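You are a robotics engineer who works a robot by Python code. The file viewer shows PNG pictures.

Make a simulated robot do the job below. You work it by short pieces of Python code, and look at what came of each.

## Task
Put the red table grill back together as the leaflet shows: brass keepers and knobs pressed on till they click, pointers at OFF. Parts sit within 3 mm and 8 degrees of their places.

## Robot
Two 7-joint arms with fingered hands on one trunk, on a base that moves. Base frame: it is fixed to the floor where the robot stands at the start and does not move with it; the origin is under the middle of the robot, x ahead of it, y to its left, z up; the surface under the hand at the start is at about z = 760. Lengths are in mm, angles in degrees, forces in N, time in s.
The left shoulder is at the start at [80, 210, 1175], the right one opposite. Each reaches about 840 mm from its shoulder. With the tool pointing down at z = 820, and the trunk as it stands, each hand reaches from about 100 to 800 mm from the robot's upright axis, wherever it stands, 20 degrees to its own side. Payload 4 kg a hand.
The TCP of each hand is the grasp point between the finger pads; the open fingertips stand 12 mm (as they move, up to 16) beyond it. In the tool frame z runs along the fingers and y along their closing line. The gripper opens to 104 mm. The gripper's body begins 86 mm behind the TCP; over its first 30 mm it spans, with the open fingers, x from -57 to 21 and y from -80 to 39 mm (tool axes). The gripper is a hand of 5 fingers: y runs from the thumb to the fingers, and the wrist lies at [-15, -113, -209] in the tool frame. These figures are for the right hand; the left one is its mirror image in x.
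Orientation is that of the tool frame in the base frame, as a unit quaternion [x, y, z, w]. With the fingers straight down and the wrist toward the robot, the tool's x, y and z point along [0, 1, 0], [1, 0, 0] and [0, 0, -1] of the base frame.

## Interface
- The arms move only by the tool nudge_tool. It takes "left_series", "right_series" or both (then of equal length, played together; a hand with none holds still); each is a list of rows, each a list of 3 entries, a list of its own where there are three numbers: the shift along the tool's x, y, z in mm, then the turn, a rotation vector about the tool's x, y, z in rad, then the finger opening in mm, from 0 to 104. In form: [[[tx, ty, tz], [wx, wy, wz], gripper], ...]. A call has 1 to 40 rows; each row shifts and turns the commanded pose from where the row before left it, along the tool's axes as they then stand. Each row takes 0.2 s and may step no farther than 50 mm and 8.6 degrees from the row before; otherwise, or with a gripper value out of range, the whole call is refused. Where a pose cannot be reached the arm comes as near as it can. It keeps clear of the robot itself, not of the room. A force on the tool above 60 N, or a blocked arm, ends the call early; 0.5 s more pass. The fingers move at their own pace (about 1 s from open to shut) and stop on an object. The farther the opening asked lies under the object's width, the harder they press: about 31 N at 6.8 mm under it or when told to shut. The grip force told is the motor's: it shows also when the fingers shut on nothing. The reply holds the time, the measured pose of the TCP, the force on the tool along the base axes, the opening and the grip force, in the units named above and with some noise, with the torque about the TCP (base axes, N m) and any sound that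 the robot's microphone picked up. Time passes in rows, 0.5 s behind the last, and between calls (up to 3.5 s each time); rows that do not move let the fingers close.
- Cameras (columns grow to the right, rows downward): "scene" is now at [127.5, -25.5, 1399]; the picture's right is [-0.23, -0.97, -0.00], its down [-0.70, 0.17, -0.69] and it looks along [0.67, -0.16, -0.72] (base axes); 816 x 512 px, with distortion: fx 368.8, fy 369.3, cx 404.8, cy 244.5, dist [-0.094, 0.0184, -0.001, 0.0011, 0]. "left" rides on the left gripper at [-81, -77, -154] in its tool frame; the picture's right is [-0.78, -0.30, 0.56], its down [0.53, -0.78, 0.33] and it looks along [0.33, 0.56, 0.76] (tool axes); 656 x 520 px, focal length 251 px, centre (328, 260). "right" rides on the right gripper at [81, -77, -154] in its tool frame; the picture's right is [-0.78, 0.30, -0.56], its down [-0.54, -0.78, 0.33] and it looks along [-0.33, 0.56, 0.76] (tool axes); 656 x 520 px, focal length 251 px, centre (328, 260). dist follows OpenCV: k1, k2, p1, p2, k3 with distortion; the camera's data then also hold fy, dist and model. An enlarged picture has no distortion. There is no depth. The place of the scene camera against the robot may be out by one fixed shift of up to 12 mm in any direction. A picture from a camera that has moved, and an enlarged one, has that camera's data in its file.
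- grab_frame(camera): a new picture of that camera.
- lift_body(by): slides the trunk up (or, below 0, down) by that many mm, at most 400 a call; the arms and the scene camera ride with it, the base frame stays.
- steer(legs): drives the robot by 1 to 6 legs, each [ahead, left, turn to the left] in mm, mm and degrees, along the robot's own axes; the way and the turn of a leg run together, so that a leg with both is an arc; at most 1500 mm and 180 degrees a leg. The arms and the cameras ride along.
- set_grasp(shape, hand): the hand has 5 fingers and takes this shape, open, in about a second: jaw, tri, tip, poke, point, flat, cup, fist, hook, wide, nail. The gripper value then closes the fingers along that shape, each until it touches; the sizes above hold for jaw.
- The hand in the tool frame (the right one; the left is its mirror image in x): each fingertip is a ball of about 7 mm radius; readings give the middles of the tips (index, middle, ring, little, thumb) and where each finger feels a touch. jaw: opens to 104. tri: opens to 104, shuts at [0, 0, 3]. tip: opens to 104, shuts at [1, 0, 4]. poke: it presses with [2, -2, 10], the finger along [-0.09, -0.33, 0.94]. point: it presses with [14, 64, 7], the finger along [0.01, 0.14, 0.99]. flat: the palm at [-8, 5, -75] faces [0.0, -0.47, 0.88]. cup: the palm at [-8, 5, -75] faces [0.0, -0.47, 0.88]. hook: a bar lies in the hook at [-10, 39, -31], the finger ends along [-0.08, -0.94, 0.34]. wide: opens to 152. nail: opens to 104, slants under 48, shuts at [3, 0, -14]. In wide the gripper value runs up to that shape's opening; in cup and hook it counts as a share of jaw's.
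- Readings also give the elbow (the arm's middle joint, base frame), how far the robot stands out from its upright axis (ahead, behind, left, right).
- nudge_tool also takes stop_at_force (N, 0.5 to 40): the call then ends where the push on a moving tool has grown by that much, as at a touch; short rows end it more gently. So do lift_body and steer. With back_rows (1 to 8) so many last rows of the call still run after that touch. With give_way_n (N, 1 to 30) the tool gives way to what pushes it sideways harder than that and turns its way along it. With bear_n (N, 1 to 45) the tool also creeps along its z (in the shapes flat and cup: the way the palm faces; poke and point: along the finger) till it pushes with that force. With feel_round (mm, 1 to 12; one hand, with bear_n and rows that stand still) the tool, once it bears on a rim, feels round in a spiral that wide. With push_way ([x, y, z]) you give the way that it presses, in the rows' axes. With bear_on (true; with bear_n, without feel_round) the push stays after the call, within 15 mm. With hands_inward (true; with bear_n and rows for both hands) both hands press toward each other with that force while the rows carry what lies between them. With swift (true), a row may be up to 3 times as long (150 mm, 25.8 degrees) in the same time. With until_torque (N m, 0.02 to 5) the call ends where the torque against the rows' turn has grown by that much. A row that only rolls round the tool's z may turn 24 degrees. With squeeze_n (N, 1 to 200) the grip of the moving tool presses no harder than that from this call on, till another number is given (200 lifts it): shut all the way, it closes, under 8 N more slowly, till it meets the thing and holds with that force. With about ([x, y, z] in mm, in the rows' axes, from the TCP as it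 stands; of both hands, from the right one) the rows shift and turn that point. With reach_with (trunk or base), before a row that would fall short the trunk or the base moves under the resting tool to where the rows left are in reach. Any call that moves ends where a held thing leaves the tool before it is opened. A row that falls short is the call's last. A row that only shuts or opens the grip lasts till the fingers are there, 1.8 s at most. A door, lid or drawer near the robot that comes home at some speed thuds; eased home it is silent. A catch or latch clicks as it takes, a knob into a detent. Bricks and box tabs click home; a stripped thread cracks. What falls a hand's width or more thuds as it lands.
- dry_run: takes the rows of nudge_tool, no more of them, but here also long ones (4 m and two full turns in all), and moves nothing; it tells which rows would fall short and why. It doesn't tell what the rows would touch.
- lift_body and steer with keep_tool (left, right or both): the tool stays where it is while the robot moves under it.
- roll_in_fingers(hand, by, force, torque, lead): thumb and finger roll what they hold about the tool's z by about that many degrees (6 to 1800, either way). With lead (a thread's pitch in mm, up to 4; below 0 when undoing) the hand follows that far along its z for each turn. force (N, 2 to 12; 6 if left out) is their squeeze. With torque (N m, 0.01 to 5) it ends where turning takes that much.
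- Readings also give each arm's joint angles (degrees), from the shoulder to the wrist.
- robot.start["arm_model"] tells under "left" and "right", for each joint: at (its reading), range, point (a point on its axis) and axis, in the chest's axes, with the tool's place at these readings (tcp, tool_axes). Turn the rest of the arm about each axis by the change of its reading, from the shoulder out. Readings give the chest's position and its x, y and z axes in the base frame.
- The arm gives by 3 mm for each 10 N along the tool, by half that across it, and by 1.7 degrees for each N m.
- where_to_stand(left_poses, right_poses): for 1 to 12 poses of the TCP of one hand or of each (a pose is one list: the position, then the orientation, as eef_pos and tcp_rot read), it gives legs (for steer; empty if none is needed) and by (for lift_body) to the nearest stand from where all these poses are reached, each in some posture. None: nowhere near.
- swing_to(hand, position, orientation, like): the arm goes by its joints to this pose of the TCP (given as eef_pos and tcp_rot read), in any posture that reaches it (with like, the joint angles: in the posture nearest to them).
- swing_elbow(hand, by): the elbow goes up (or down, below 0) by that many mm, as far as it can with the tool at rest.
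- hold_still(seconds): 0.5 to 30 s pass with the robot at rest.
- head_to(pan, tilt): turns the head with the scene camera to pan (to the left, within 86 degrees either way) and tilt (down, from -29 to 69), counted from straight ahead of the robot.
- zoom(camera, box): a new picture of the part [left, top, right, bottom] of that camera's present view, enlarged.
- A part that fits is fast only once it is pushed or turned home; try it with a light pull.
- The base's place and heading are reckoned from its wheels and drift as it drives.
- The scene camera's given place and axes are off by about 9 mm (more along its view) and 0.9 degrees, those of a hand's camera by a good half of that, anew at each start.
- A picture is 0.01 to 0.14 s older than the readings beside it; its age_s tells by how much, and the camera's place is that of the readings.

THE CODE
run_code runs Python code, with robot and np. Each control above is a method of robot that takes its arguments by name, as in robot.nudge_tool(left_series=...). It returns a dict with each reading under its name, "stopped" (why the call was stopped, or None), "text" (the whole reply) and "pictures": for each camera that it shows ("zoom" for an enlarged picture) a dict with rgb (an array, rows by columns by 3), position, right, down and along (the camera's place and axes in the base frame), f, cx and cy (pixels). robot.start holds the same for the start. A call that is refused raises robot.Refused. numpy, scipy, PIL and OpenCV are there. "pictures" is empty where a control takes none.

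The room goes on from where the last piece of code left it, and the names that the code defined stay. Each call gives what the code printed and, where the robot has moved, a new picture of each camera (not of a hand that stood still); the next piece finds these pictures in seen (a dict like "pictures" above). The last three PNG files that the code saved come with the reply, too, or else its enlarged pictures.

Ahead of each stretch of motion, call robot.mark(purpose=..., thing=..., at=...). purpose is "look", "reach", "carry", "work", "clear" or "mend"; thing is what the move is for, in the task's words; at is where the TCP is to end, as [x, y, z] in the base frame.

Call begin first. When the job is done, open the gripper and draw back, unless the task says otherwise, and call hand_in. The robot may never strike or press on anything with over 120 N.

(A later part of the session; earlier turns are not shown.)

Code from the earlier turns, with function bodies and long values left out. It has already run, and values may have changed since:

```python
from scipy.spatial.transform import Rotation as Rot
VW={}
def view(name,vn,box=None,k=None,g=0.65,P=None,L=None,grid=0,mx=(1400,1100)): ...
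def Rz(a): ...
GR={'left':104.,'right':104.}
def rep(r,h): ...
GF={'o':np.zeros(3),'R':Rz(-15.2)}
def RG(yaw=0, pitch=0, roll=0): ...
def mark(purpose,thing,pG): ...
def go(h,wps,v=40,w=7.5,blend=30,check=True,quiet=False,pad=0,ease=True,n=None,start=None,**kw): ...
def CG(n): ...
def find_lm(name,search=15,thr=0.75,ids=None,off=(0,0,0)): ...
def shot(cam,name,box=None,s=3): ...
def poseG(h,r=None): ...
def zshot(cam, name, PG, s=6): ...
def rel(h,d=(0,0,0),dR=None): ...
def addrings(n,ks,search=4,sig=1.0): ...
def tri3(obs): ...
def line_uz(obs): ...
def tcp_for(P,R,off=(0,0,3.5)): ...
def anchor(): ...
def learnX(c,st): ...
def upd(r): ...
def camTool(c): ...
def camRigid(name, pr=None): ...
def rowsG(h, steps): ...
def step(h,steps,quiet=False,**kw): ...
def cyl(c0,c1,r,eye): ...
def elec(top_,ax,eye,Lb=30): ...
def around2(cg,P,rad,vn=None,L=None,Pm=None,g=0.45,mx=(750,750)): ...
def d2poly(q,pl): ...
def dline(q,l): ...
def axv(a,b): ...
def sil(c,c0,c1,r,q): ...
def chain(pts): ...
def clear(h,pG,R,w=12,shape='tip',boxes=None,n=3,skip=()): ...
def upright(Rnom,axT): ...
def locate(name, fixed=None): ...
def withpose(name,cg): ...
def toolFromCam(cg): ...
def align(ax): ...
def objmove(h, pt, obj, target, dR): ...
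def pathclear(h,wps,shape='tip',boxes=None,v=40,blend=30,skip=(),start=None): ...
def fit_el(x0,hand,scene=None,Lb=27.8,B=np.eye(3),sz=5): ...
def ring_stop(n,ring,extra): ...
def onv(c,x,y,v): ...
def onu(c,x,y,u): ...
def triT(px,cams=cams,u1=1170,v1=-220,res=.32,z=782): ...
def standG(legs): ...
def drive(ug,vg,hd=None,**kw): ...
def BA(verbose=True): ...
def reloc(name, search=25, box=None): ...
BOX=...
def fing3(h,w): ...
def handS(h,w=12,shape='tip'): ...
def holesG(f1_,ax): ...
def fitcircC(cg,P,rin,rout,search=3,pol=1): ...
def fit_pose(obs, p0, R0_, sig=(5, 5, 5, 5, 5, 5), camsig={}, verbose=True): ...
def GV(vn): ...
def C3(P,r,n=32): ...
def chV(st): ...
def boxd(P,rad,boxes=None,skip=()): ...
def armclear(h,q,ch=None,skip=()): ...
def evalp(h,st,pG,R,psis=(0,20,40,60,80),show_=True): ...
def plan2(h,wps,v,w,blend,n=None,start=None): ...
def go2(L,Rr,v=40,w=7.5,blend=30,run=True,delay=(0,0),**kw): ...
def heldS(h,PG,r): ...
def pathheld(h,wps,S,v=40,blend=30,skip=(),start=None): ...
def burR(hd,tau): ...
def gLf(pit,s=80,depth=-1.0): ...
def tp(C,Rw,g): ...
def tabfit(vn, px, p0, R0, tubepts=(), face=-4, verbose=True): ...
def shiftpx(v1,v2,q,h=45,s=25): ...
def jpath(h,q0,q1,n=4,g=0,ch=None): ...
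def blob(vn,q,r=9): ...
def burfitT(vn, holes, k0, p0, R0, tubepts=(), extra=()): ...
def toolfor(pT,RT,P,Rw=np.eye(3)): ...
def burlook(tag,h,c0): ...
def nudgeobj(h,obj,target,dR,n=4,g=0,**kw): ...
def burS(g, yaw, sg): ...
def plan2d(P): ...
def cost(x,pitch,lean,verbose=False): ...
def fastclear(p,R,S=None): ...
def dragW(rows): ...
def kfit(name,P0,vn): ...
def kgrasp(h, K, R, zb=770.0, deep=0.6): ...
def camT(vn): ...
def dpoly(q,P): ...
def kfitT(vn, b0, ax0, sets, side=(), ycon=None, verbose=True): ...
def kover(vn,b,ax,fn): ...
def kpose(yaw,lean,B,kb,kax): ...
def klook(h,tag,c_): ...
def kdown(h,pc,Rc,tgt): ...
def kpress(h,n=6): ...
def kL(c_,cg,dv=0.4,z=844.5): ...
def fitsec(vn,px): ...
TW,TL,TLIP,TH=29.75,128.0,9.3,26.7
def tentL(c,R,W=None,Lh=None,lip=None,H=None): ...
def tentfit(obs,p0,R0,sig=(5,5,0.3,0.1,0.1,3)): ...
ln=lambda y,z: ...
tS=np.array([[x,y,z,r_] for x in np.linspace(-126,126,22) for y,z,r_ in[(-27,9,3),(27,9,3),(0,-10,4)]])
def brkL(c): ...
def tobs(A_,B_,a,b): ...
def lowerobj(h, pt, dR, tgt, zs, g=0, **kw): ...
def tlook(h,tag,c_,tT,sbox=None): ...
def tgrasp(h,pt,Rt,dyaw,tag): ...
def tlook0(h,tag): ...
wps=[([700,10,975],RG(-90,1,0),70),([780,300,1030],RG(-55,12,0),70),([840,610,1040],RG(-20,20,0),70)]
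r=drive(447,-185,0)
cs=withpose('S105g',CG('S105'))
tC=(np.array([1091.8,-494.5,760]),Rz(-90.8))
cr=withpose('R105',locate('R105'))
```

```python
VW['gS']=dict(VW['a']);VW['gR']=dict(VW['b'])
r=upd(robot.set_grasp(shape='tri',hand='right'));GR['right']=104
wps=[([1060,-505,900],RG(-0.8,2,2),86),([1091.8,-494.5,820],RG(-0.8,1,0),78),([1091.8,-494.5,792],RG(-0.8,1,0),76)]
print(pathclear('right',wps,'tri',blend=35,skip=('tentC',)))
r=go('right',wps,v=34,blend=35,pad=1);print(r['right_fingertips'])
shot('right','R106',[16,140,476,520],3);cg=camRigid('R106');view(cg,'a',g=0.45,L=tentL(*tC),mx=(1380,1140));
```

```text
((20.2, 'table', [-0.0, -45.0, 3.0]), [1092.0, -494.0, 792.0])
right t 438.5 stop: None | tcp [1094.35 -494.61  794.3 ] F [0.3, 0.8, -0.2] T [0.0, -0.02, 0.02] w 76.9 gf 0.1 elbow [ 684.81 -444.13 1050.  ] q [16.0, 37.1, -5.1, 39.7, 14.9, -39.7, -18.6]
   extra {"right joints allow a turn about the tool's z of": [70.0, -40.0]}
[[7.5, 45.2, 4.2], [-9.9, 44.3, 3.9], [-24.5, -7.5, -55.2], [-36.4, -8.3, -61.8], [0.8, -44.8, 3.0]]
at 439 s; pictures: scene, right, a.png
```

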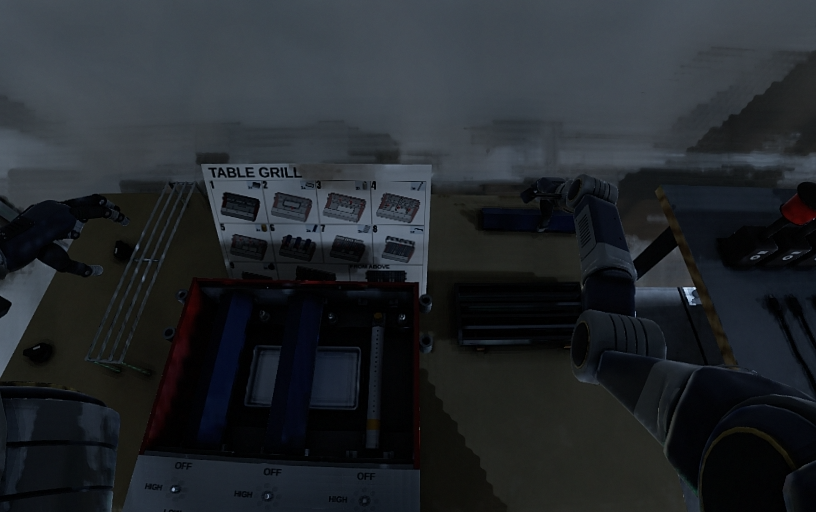

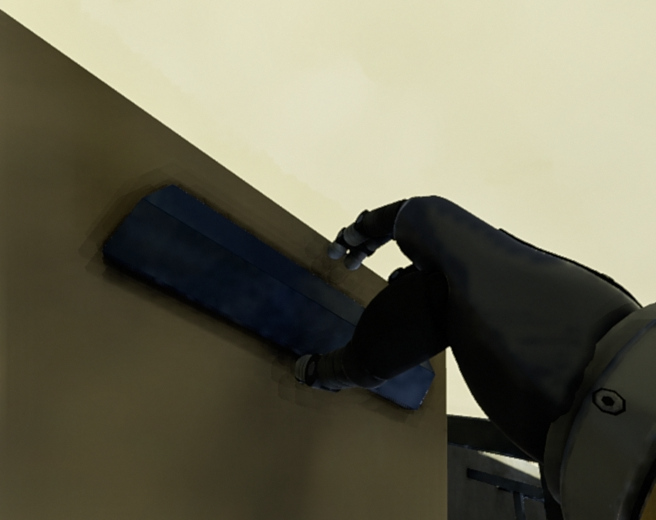

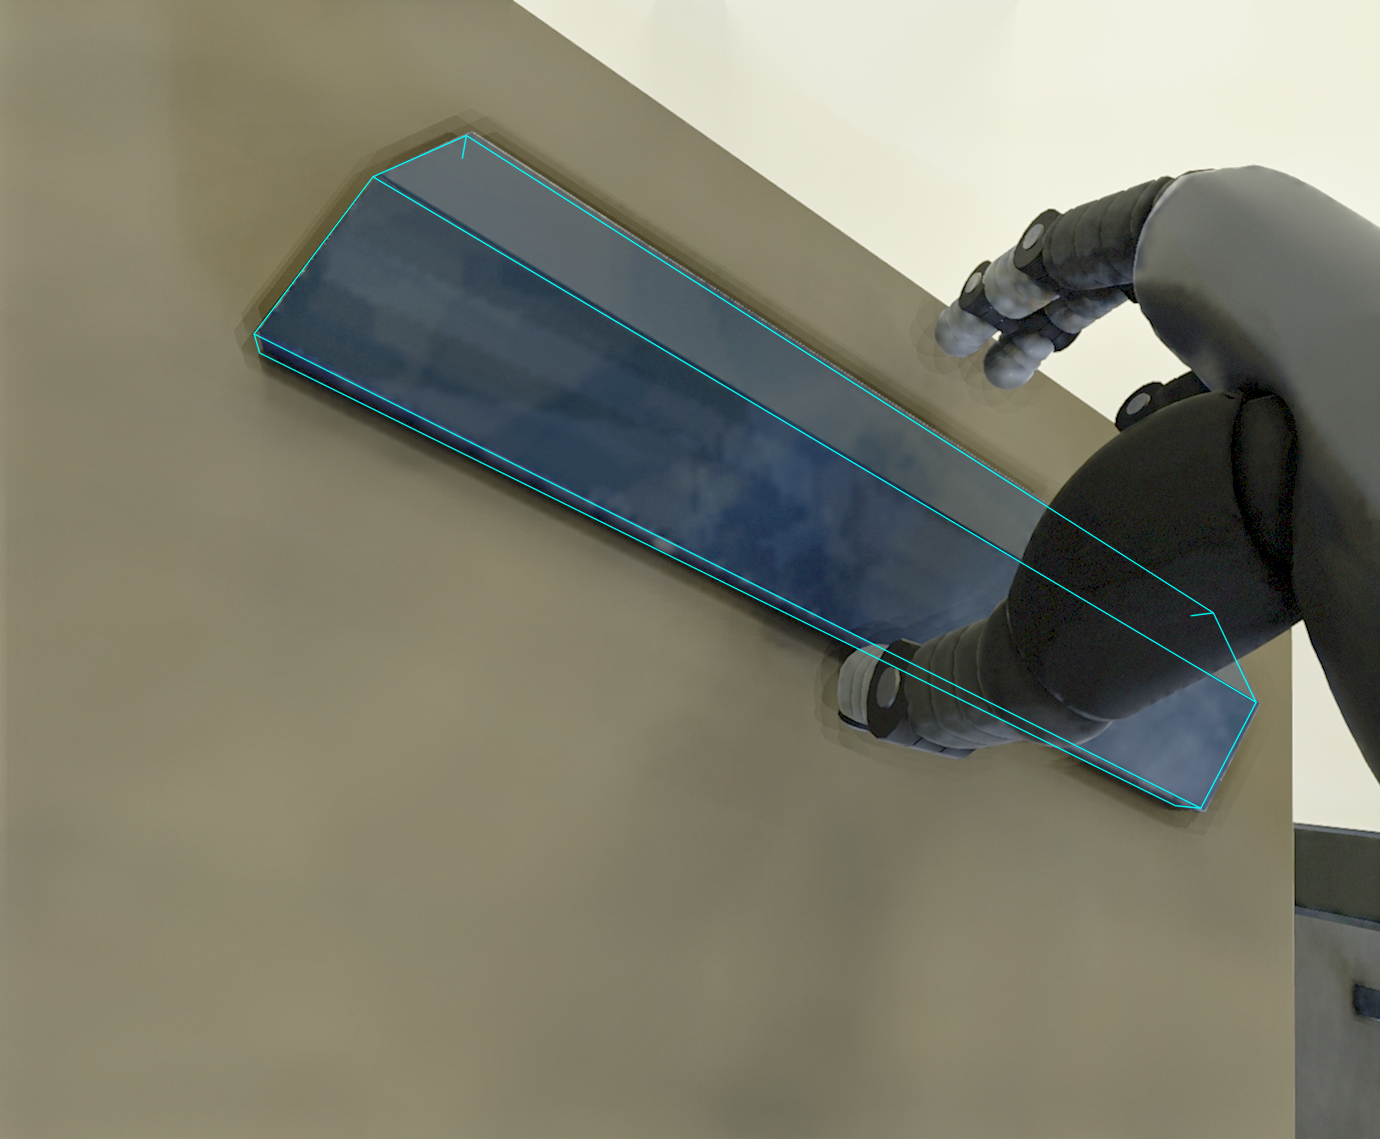

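```python
A_=VW['a']
obs=[(A_,[-TL,TW,TLIP],(470,131),.4,0),(A_,[-TL,0,TH],(374,175),.4,0),(A_,[-TL,-TW,TLIP],(256,335),.4,0),(A_,[TL,-TW,TLIP],(1205,811),.4,0),(A_,[TL,0,TH],(1258,703),.4,0),(A_,ln(TW,TLIP),(1046,500),.4,0),(A_,ln(-TW,0),(845,648),.5,0)]
pC,RC=tentfit(obs,*tC,sig=(5,5,1.5,0.2,0.2,3))
p,R=poseG('right');yt=np.degrees(np.arctan2(R[1,1],R[0,1]));yo=np.degrees(np.arctan2(RC[1,1],RC[0,1]));print(p,yt,yo,R)
r=tgrasp('right',pC,RC,yo-yt,'107')
mark('carry','heat tent',[698,-130,889])
r=step('right',[((0,0,2),None,0),((0,0,3),None,0),((0,0,5),None,0),((0,0,5),None,0),((0,0,0),None,0)])
tT=(np.array([0,-0.5,12.3]),np.array([[-1,0,0],[0,1,0.015],[0,0.015,-1]]));tT=(tT[0],Rot.from_matrix(tT[1]).as_matrix())
shot('right','R107',[16,140,476,520],3);cg=camRigid('R107');p,R=poseG('right');view(cg,'a',g=0.45,L=tentL(p+R@tT[0],R@tT[1]),mx=(1380,1140));
```

```text
pose [1091.55 -495.06  761.21] ypr [-90.83   0.07   0.04] sd [0.27 0.29 0.46 0.21 0.2  0.14] camshift [] maxres 2.7
[1094.35 -494.61  794.3 ] -0.5436885423964452 -0.8290545774442826 [[ 0.01  1.    0.02]
 [ 1.   -0.01  0.  ]
 [ 0.    0.02 -1.  ]]
right t 440.8 stop: stopped in row 9 (right hand): the force on the tool changed by as much as was asked; the commanded pose now lies on the row's line, as far along as the tool got | tcp [1089.89 -494.87  772.1 ] F [0.6, -0.1, -0.6] T [-0.02, -0.02, -0.03] w 74.5 gf 0.1 elbow [ 688.31 -443.29 1054.9 ] q [15.7, 37.4, -4.9, 35.1, 15.5, -35.6, -19.4]
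   extra {"right joints allow a turn about the tool's z of": [60.0, -30.0], 'stopped in row 9 (right hand)': "the force on the tool changed by as much as was asked; the commanded pose now lies on the row's line, as far along as the tool got"}
touch z 10.885585670881142
right t 442.3 stop: None | tcp [1090.97 -495.12  771.3 ] F [-0.7, 0.4, 3.5] T [0.02, 0.07, 0.04] w 54.6 gf 9.9 elbow [ 689.61 -444.83 1050.6 ] q [15.7, 37.7, -4.9, 34.6, 15.6, -35.4, -19.5]
   extra {'left_mean force': [0.13, 0.32, -0.15], 'right_mean force': [-0.68, 0.16, 3.73], 'right_touch': [[7.6, 30.5, 4.0], [-8.3, 30.0, 4.1], None, None, [1.0, -32.4, 5.3]], "right joints allow a turn about the tool's z of": [60.0, -30.0]}
right t 443.5 stop: None | tcp [1090.49 -494.82  784.8 ] F [-1.0, -0.1, -2.0] T [0.01, -0.01, 0.01] w 54.7 gf 9.7 elbow [ 683.23 -444.82 1049.9 ] q [15.9, 36.6, -5.0, 39.0, 14.5, -38.5, -18.3]
   extra {'right_touch': [[8.2, 29.5, 4.0], [-8.3, 30.0, 4.4], None, None, [1.5, -29.9, 3.2]], "right joints allow a turn about the tool's z of": [70.0, -40.0]}
at 444 s; pictures: scene, right, a.png
```

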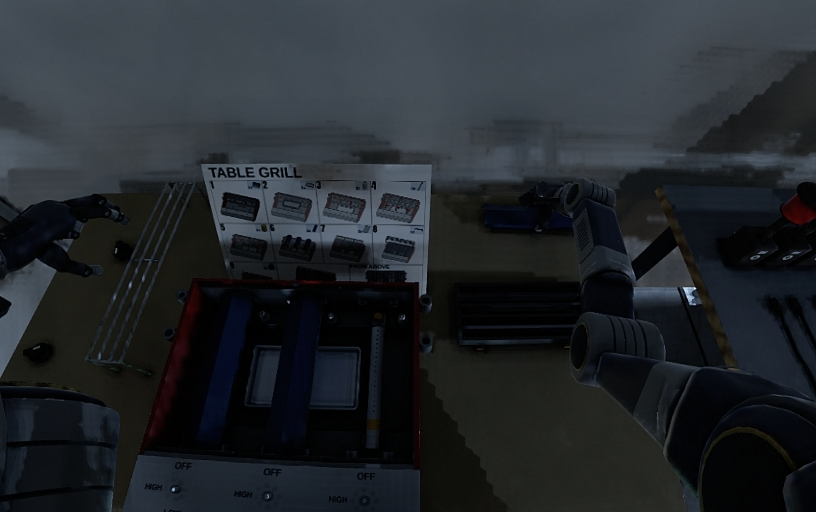

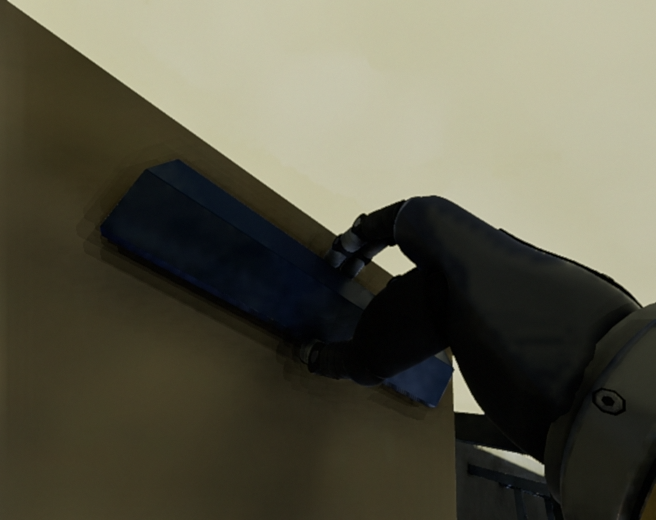

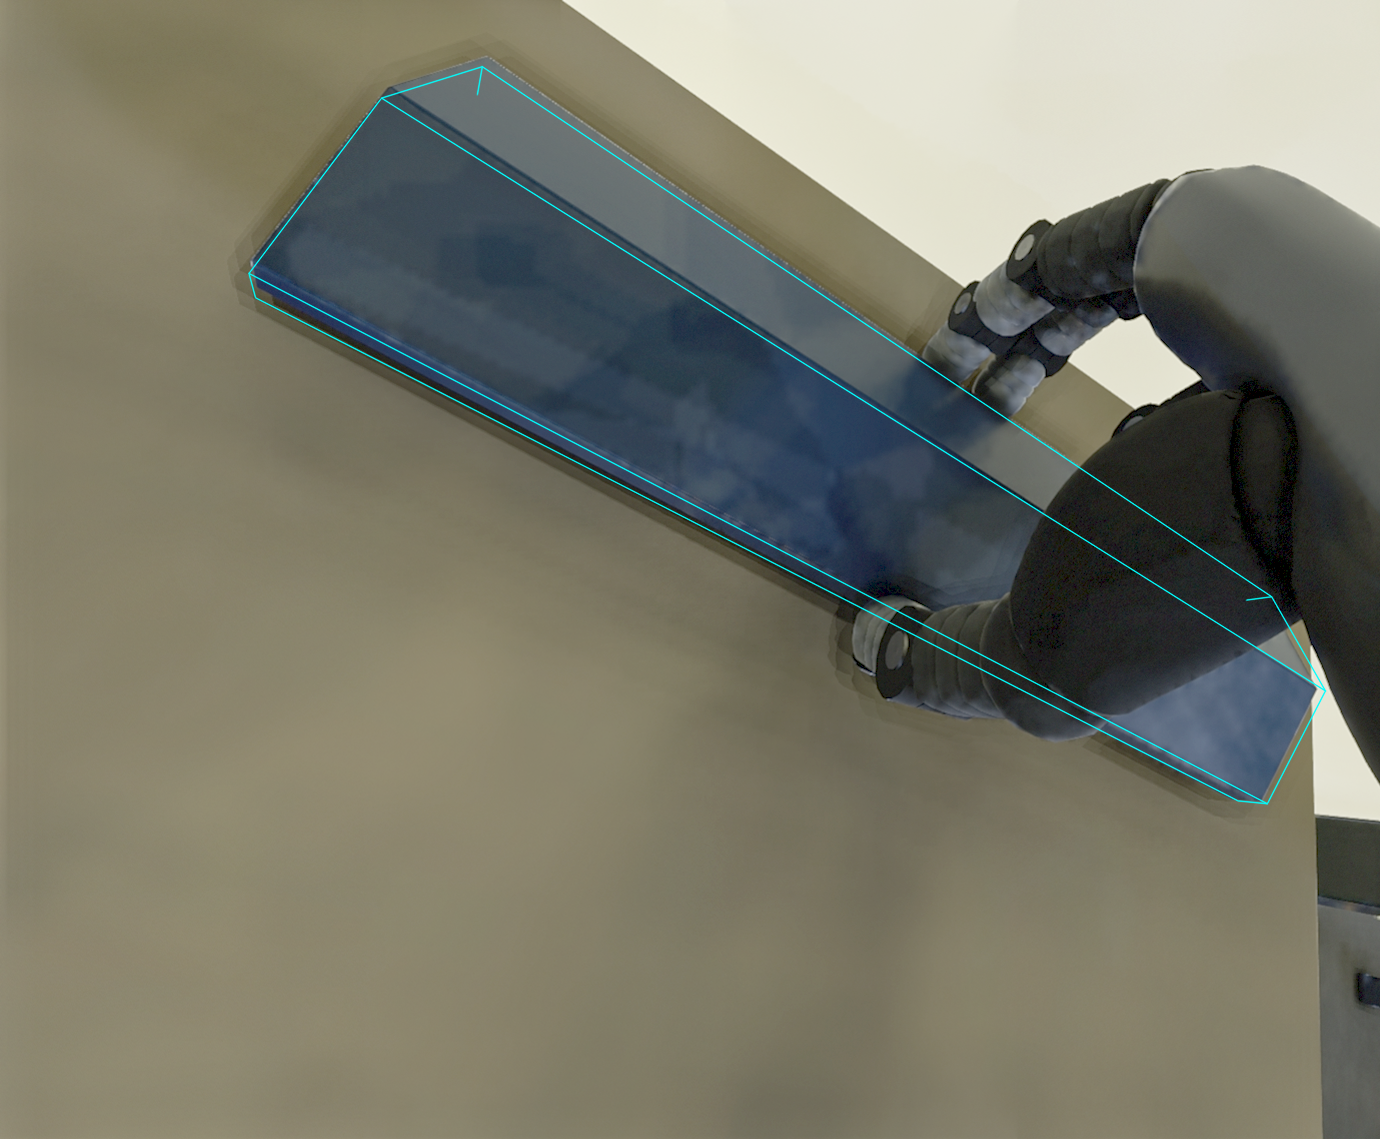

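```python
BOX.pop('tentC')
wps=[([1065,-495,880],RG(2,1,0),0),([850,-420,965],RG(45,1,0),0),([712,-240,968],RG(85,1,-1.2),0),([698,-130,952],RG(90,1,-1.2),0)]
print(pathheld('right',wps,tS,blend=45),pathclear('right',wps,'tri',blend=45))
r=go('right',wps,v=28,w=6,blend=45,pad=1)
def tlook0(h,tag):
    n=h[0].upper()+tag;shot(h,n,None,3);find_lm(n,search=12);cg=withpose(n,locate(n));pc,Rc=toolFromCam(cg)
    bx=([440,160,570,310],[190,340,320,440]) if h=='left' else ([80,145,210,295],[345,325,475,425])
    shot(h,n+'a',bx[0],6);shot(h,n+'b',bx[1],6)
    view(withpose(n+'a',cg),'a',g=0.4,mx=(1040,1200));view(withpose(n+'b',cg),'b',g=0.4,mx=(1300,1000));return cg,pc,Rc
cg,pc,Rc=tlook0('right','108');print(pc)
```

```text
((11.8, 'front'), [698.0, -130.0, 952.0]) ((18.0, 'table', [-0.0, -11.0, 3.0]), [1089.0, -495.0, 789.0])
right t 449.5 stop: None | tcp [ 696.78 -130.65  950.  ] F [1.0, -0.1, -1.9] T [0.02, 0.02, -0.02] w 54.7 gf 10.3 elbow [ 508.06 -410.51 1003.4 ] q [-2.0, -1.1, -37.4, 118.4, 26.9, -90.4, -44.4]
   extra {'right_touch': [[7.5, 30.1, 3.8], [-9.5, 29.9, 2.9], None, None, [1.2, -29.9, 2.9]], "right joints allow a turn about the tool's z of": [100.0, -200.0]}
locate R108 13 pts, shift [-0.67 -2.03  1.03  0.17 -0.21 -0.11] med res 0.53 max 48.0
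[ 695.42 -132.39  950.8 ]
at 450 s; pictures: scene, right, a.png, b.png
```

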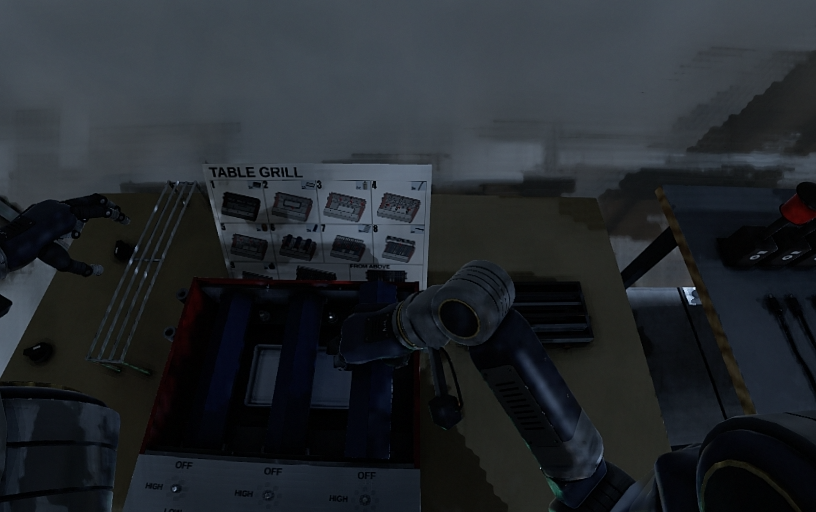

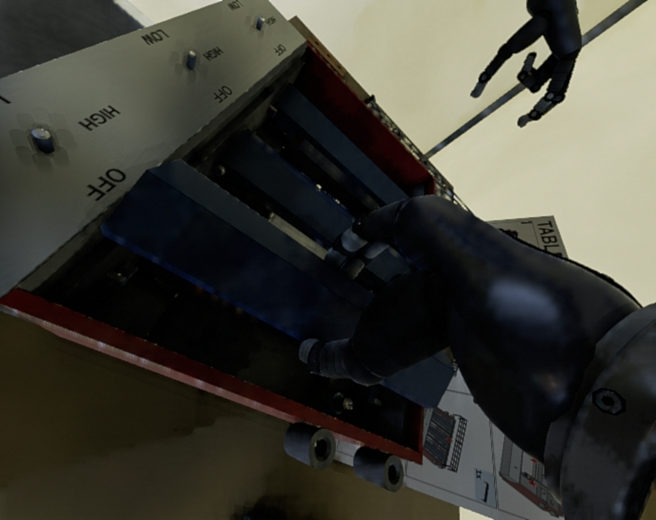

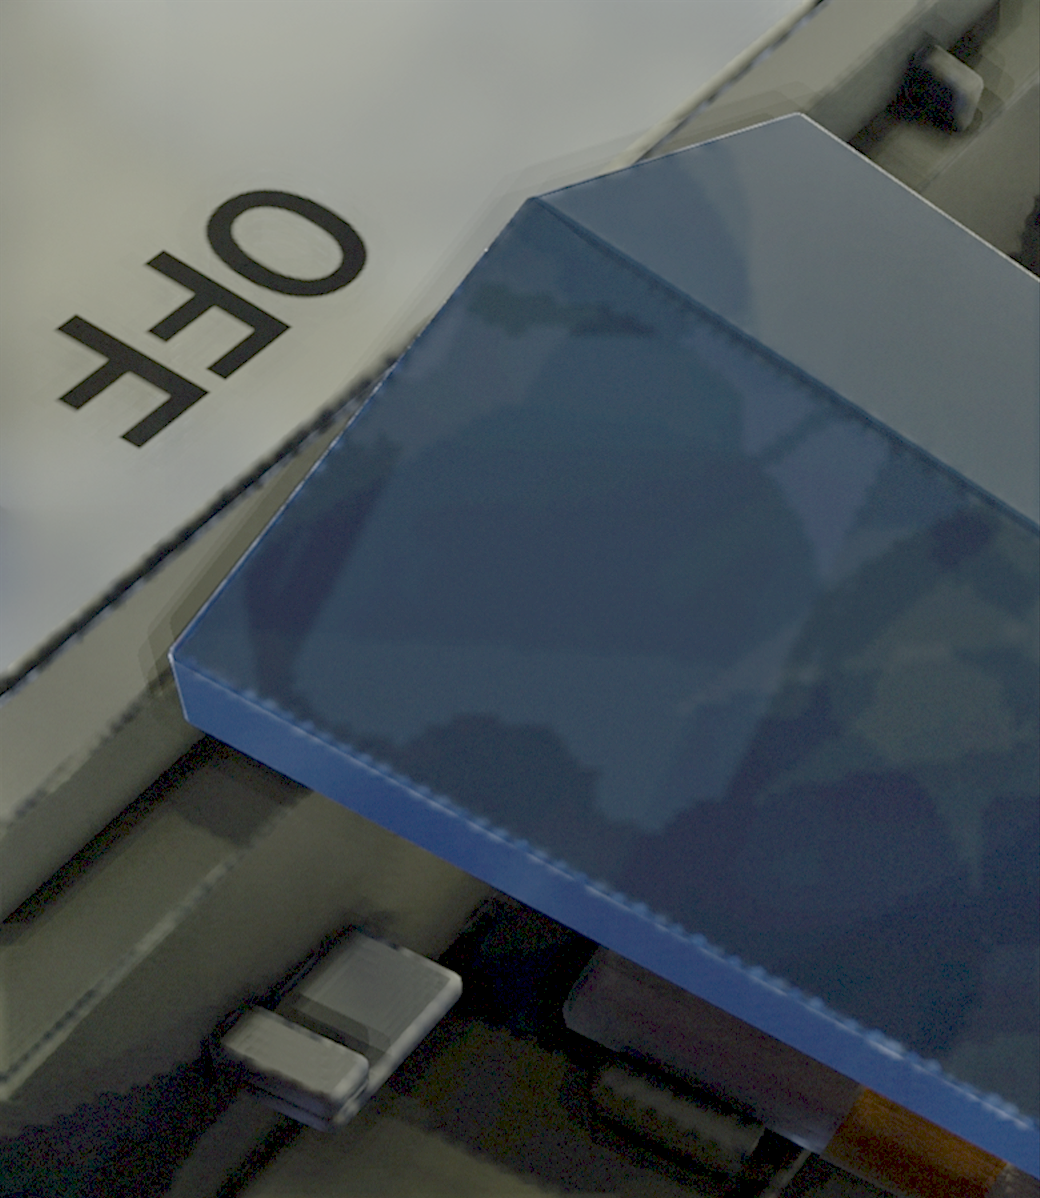

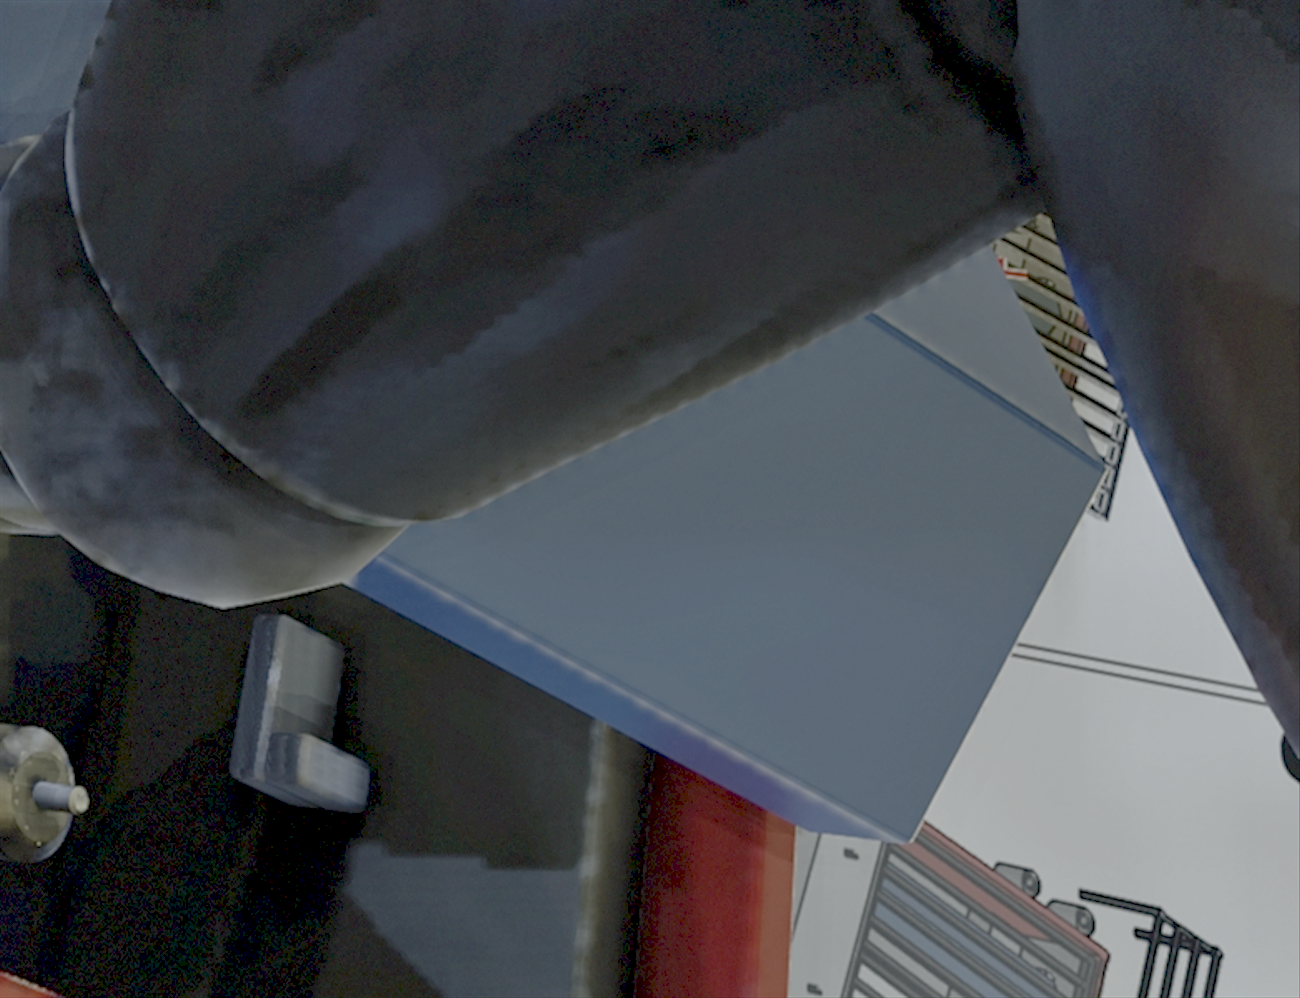

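```python
def tobsR(A_,B_,a,b):
    o=[(A_,[-TL,TW,TLIP],a[0],.3,0),(A_,[-TL,0,TH],a[1],.3,0),(A_,[-TL,-TW,TLIP],a[2],.3,0),(A_,[-TL,-TW,0],a[3],.4,0),
    (A_,ln(TW,TLIP),a[4],.3,0),(A_,ln(0,TH),a[5],.3,0),(A_,ln(-TW,0),a[6],.4,0)]
    o+=[(B_,[TL,-TW,TLIP],b[0],.3,0),(B_,[TL,0,TH],b[1],.3,0),(B_,ln(0,TH),b[2],.3,0),(B_,ln(-TW,0),b[3],.4,0)]
    return o
obs=tobsR(VW['a'],VW['b'],[(803,113),(532,198),(170,654),(187,722),(1040,282),(1040,532),(1040,1180)],[(912,843),(1106,467),(868,315),(352,586)])
pt,Rt=fit_pose(obs,pc+Rc@tT[0],Rc@tT[1],sig=(3,0.7,1.0,2,2,2))
tT=(Rc.T@(pt-pc),Rc.T@Rt);print(tT[0],Rot.from_matrix(tT[1]).as_rotvec(degrees=True))
L=tentL(pt,Rt)+brkL(-130)
view(withpose('R108a',cg),'a',g=0.4,L=L,mx=(1040,1200));view(withpose('R108b',cg),'b',g=0.4,L=L,mx=(1300,1000))
zshot('scene','S108',np.array([[u,v,z] for u in(550,845) for v in(-190,-70) for z in(880,950)]),5);view(CG('S108'),'c',g=0.4,L=L,mx=(1300,1300));
```

```text
pose [ 696.05 -132.57  938.55] ypr [-0.67 -0.42  0.26] sd [0.28 0.23 0.32 0.46 0.25 0.13] camshift [] maxres 1.2
[-0.36 -0.34 12.26] [   1.02 -179.15   -0.75]
at 450 s; pictures: a.png, b.png, c.png
```

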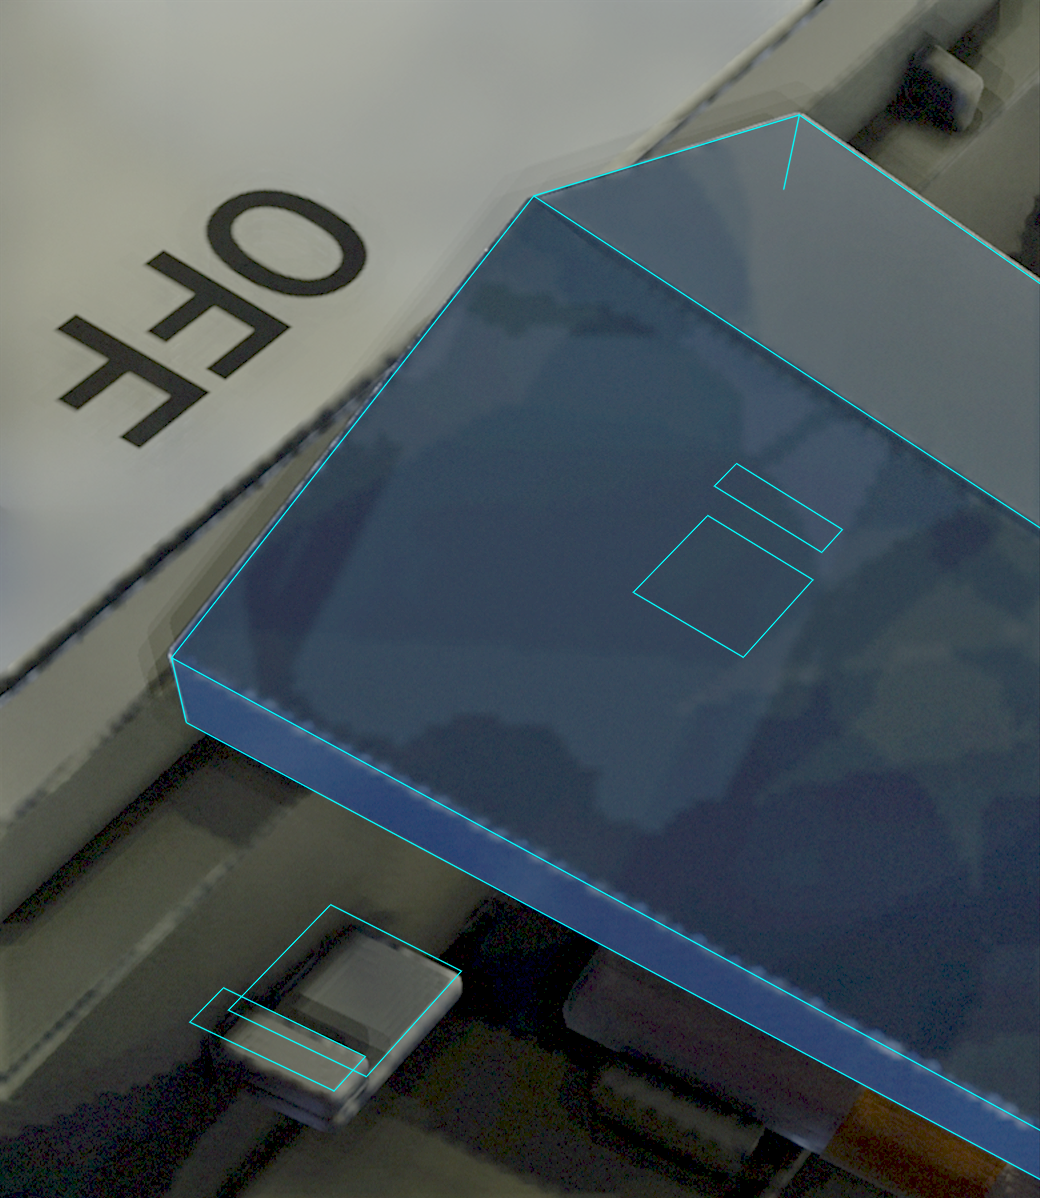

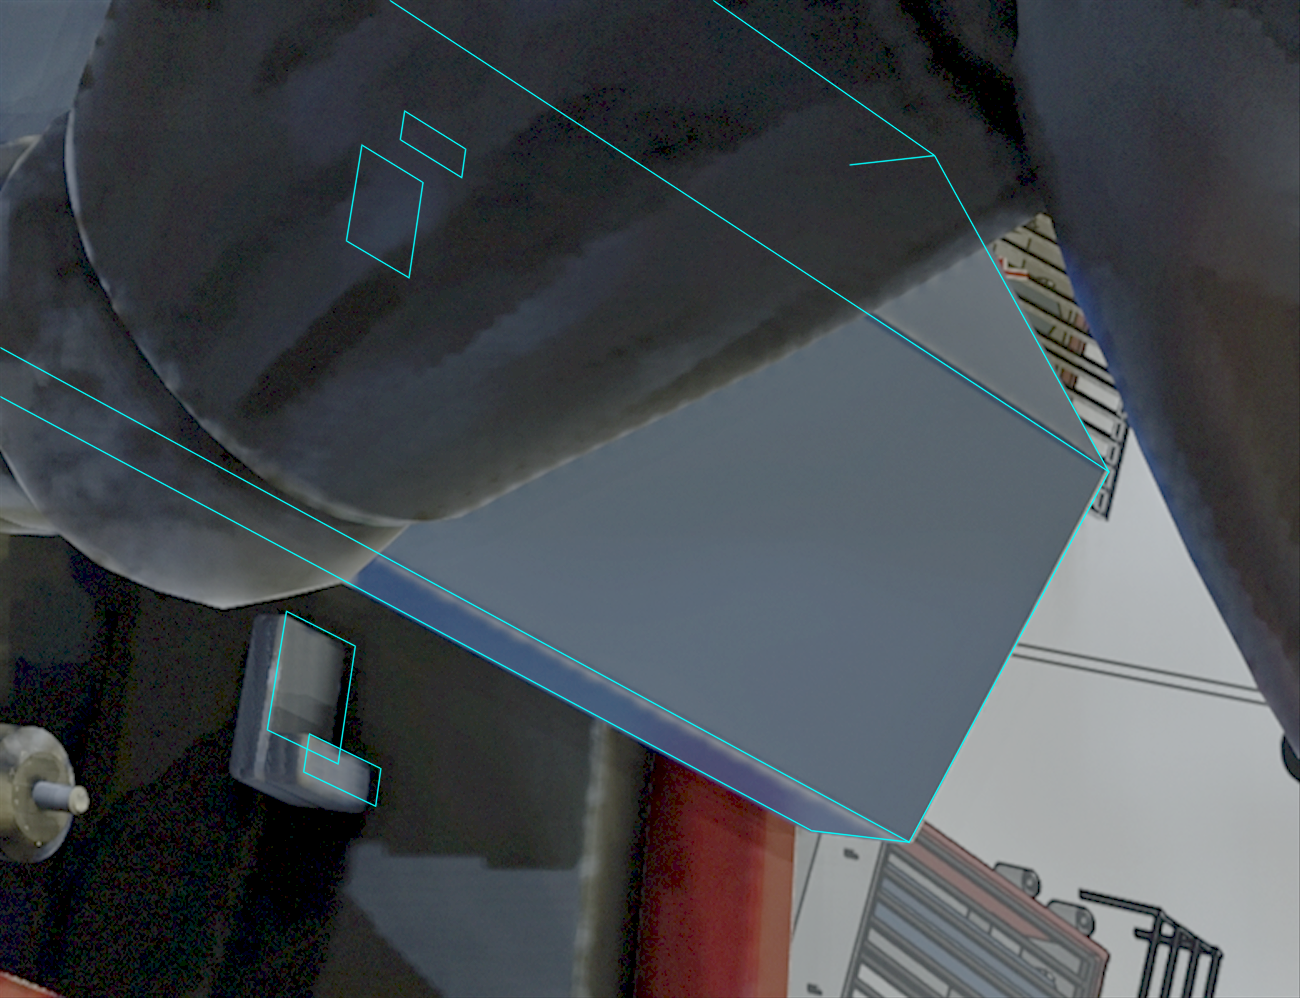

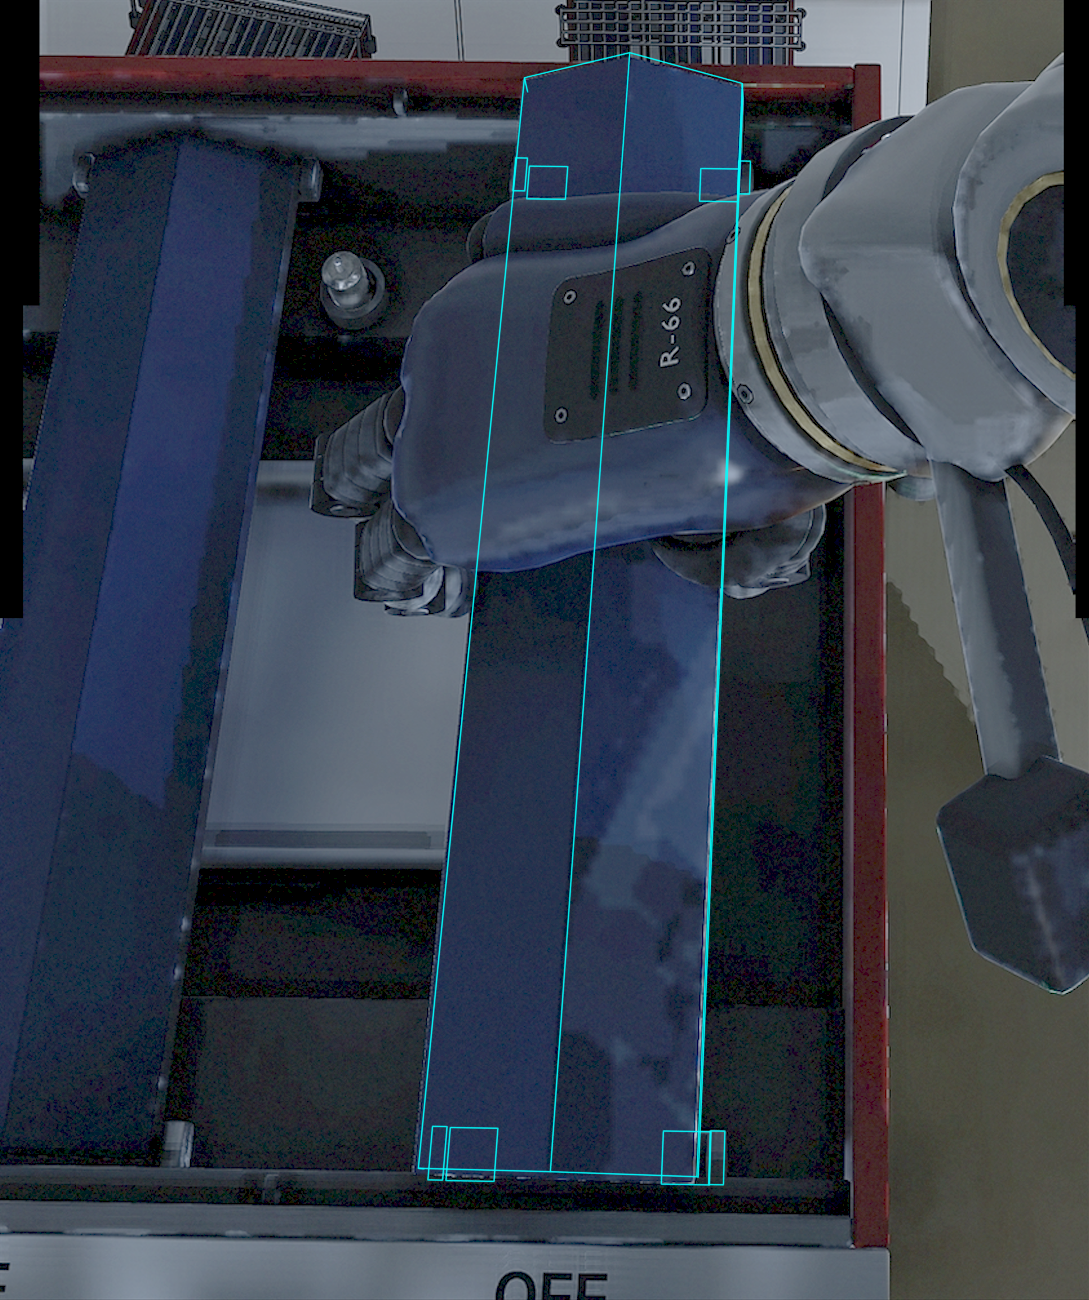

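```python
def tlook(h,tag,c_,tT):
    cg,pc,Rc=tlook0(h,tag);n=h[0].upper()+tag;pt,Rt=pc+Rc@tT[0],Rc@tT[1]
    print('tent',pt,Rot.from_matrix(Rt).as_euler('ZYX',degrees=True));L=tentL(pt,Rt)+brkL(c_)
    view(withpose(n+'a',cg),'a',g=0.4,L=L,mx=(1040,1200));view(withpose(n+'b',cg),'b',g=0.4,L=L,mx=(1300,1000))
    zshot('scene','S'+tag,np.array([[u,c_+v,z] for u in(550,845) for v in(-45,45) for z in(880,926)]),5);view(CG('S'+tag),'c',g=0.4,L=L,mx=(1000,1300))
    return pt,Rt,pc,Rc
r=lowerobj('right',pt,Rz(0)@Rt.T,[698.5,-130.2],[936,932,926,920,915,910,905,900,895,890],stop_at_force=2.5)
pt,Rt,pc,Rc=tlook('right','109',-130,tT)
```

```text
right t 451.9 stop: None | tcp [ 699.74 -127.58  902.3 ] F [0.0, 0.6, -1.6] T [0.0, 0.04, 0.05] w 54.8 gf 10.3 elbow [ 481.53 -409.28 1005.  ] q [-1.3, -5.3, -35.8, 111.2, 26.6, -83.2, -52.5]
   extra {'right_touch': [[8.5, 29.7, 4.2], [-8.2, 30.2, 3.0], None, None, [0.2, -30.5, 3.4]], "right joints allow a turn about the tool's z of": [100.0, -200.0]}
locate R109 11 pts, shift [-1.56 -1.96  0.96  0.05 -0.18  0.06] med res 0.44 max 13.6
tent [ 698.19 -129.76  890.69] [ 0.17 -0.03  0.19]
at 452 s; pictures: scene, right, a.png, b.png, c.png
```

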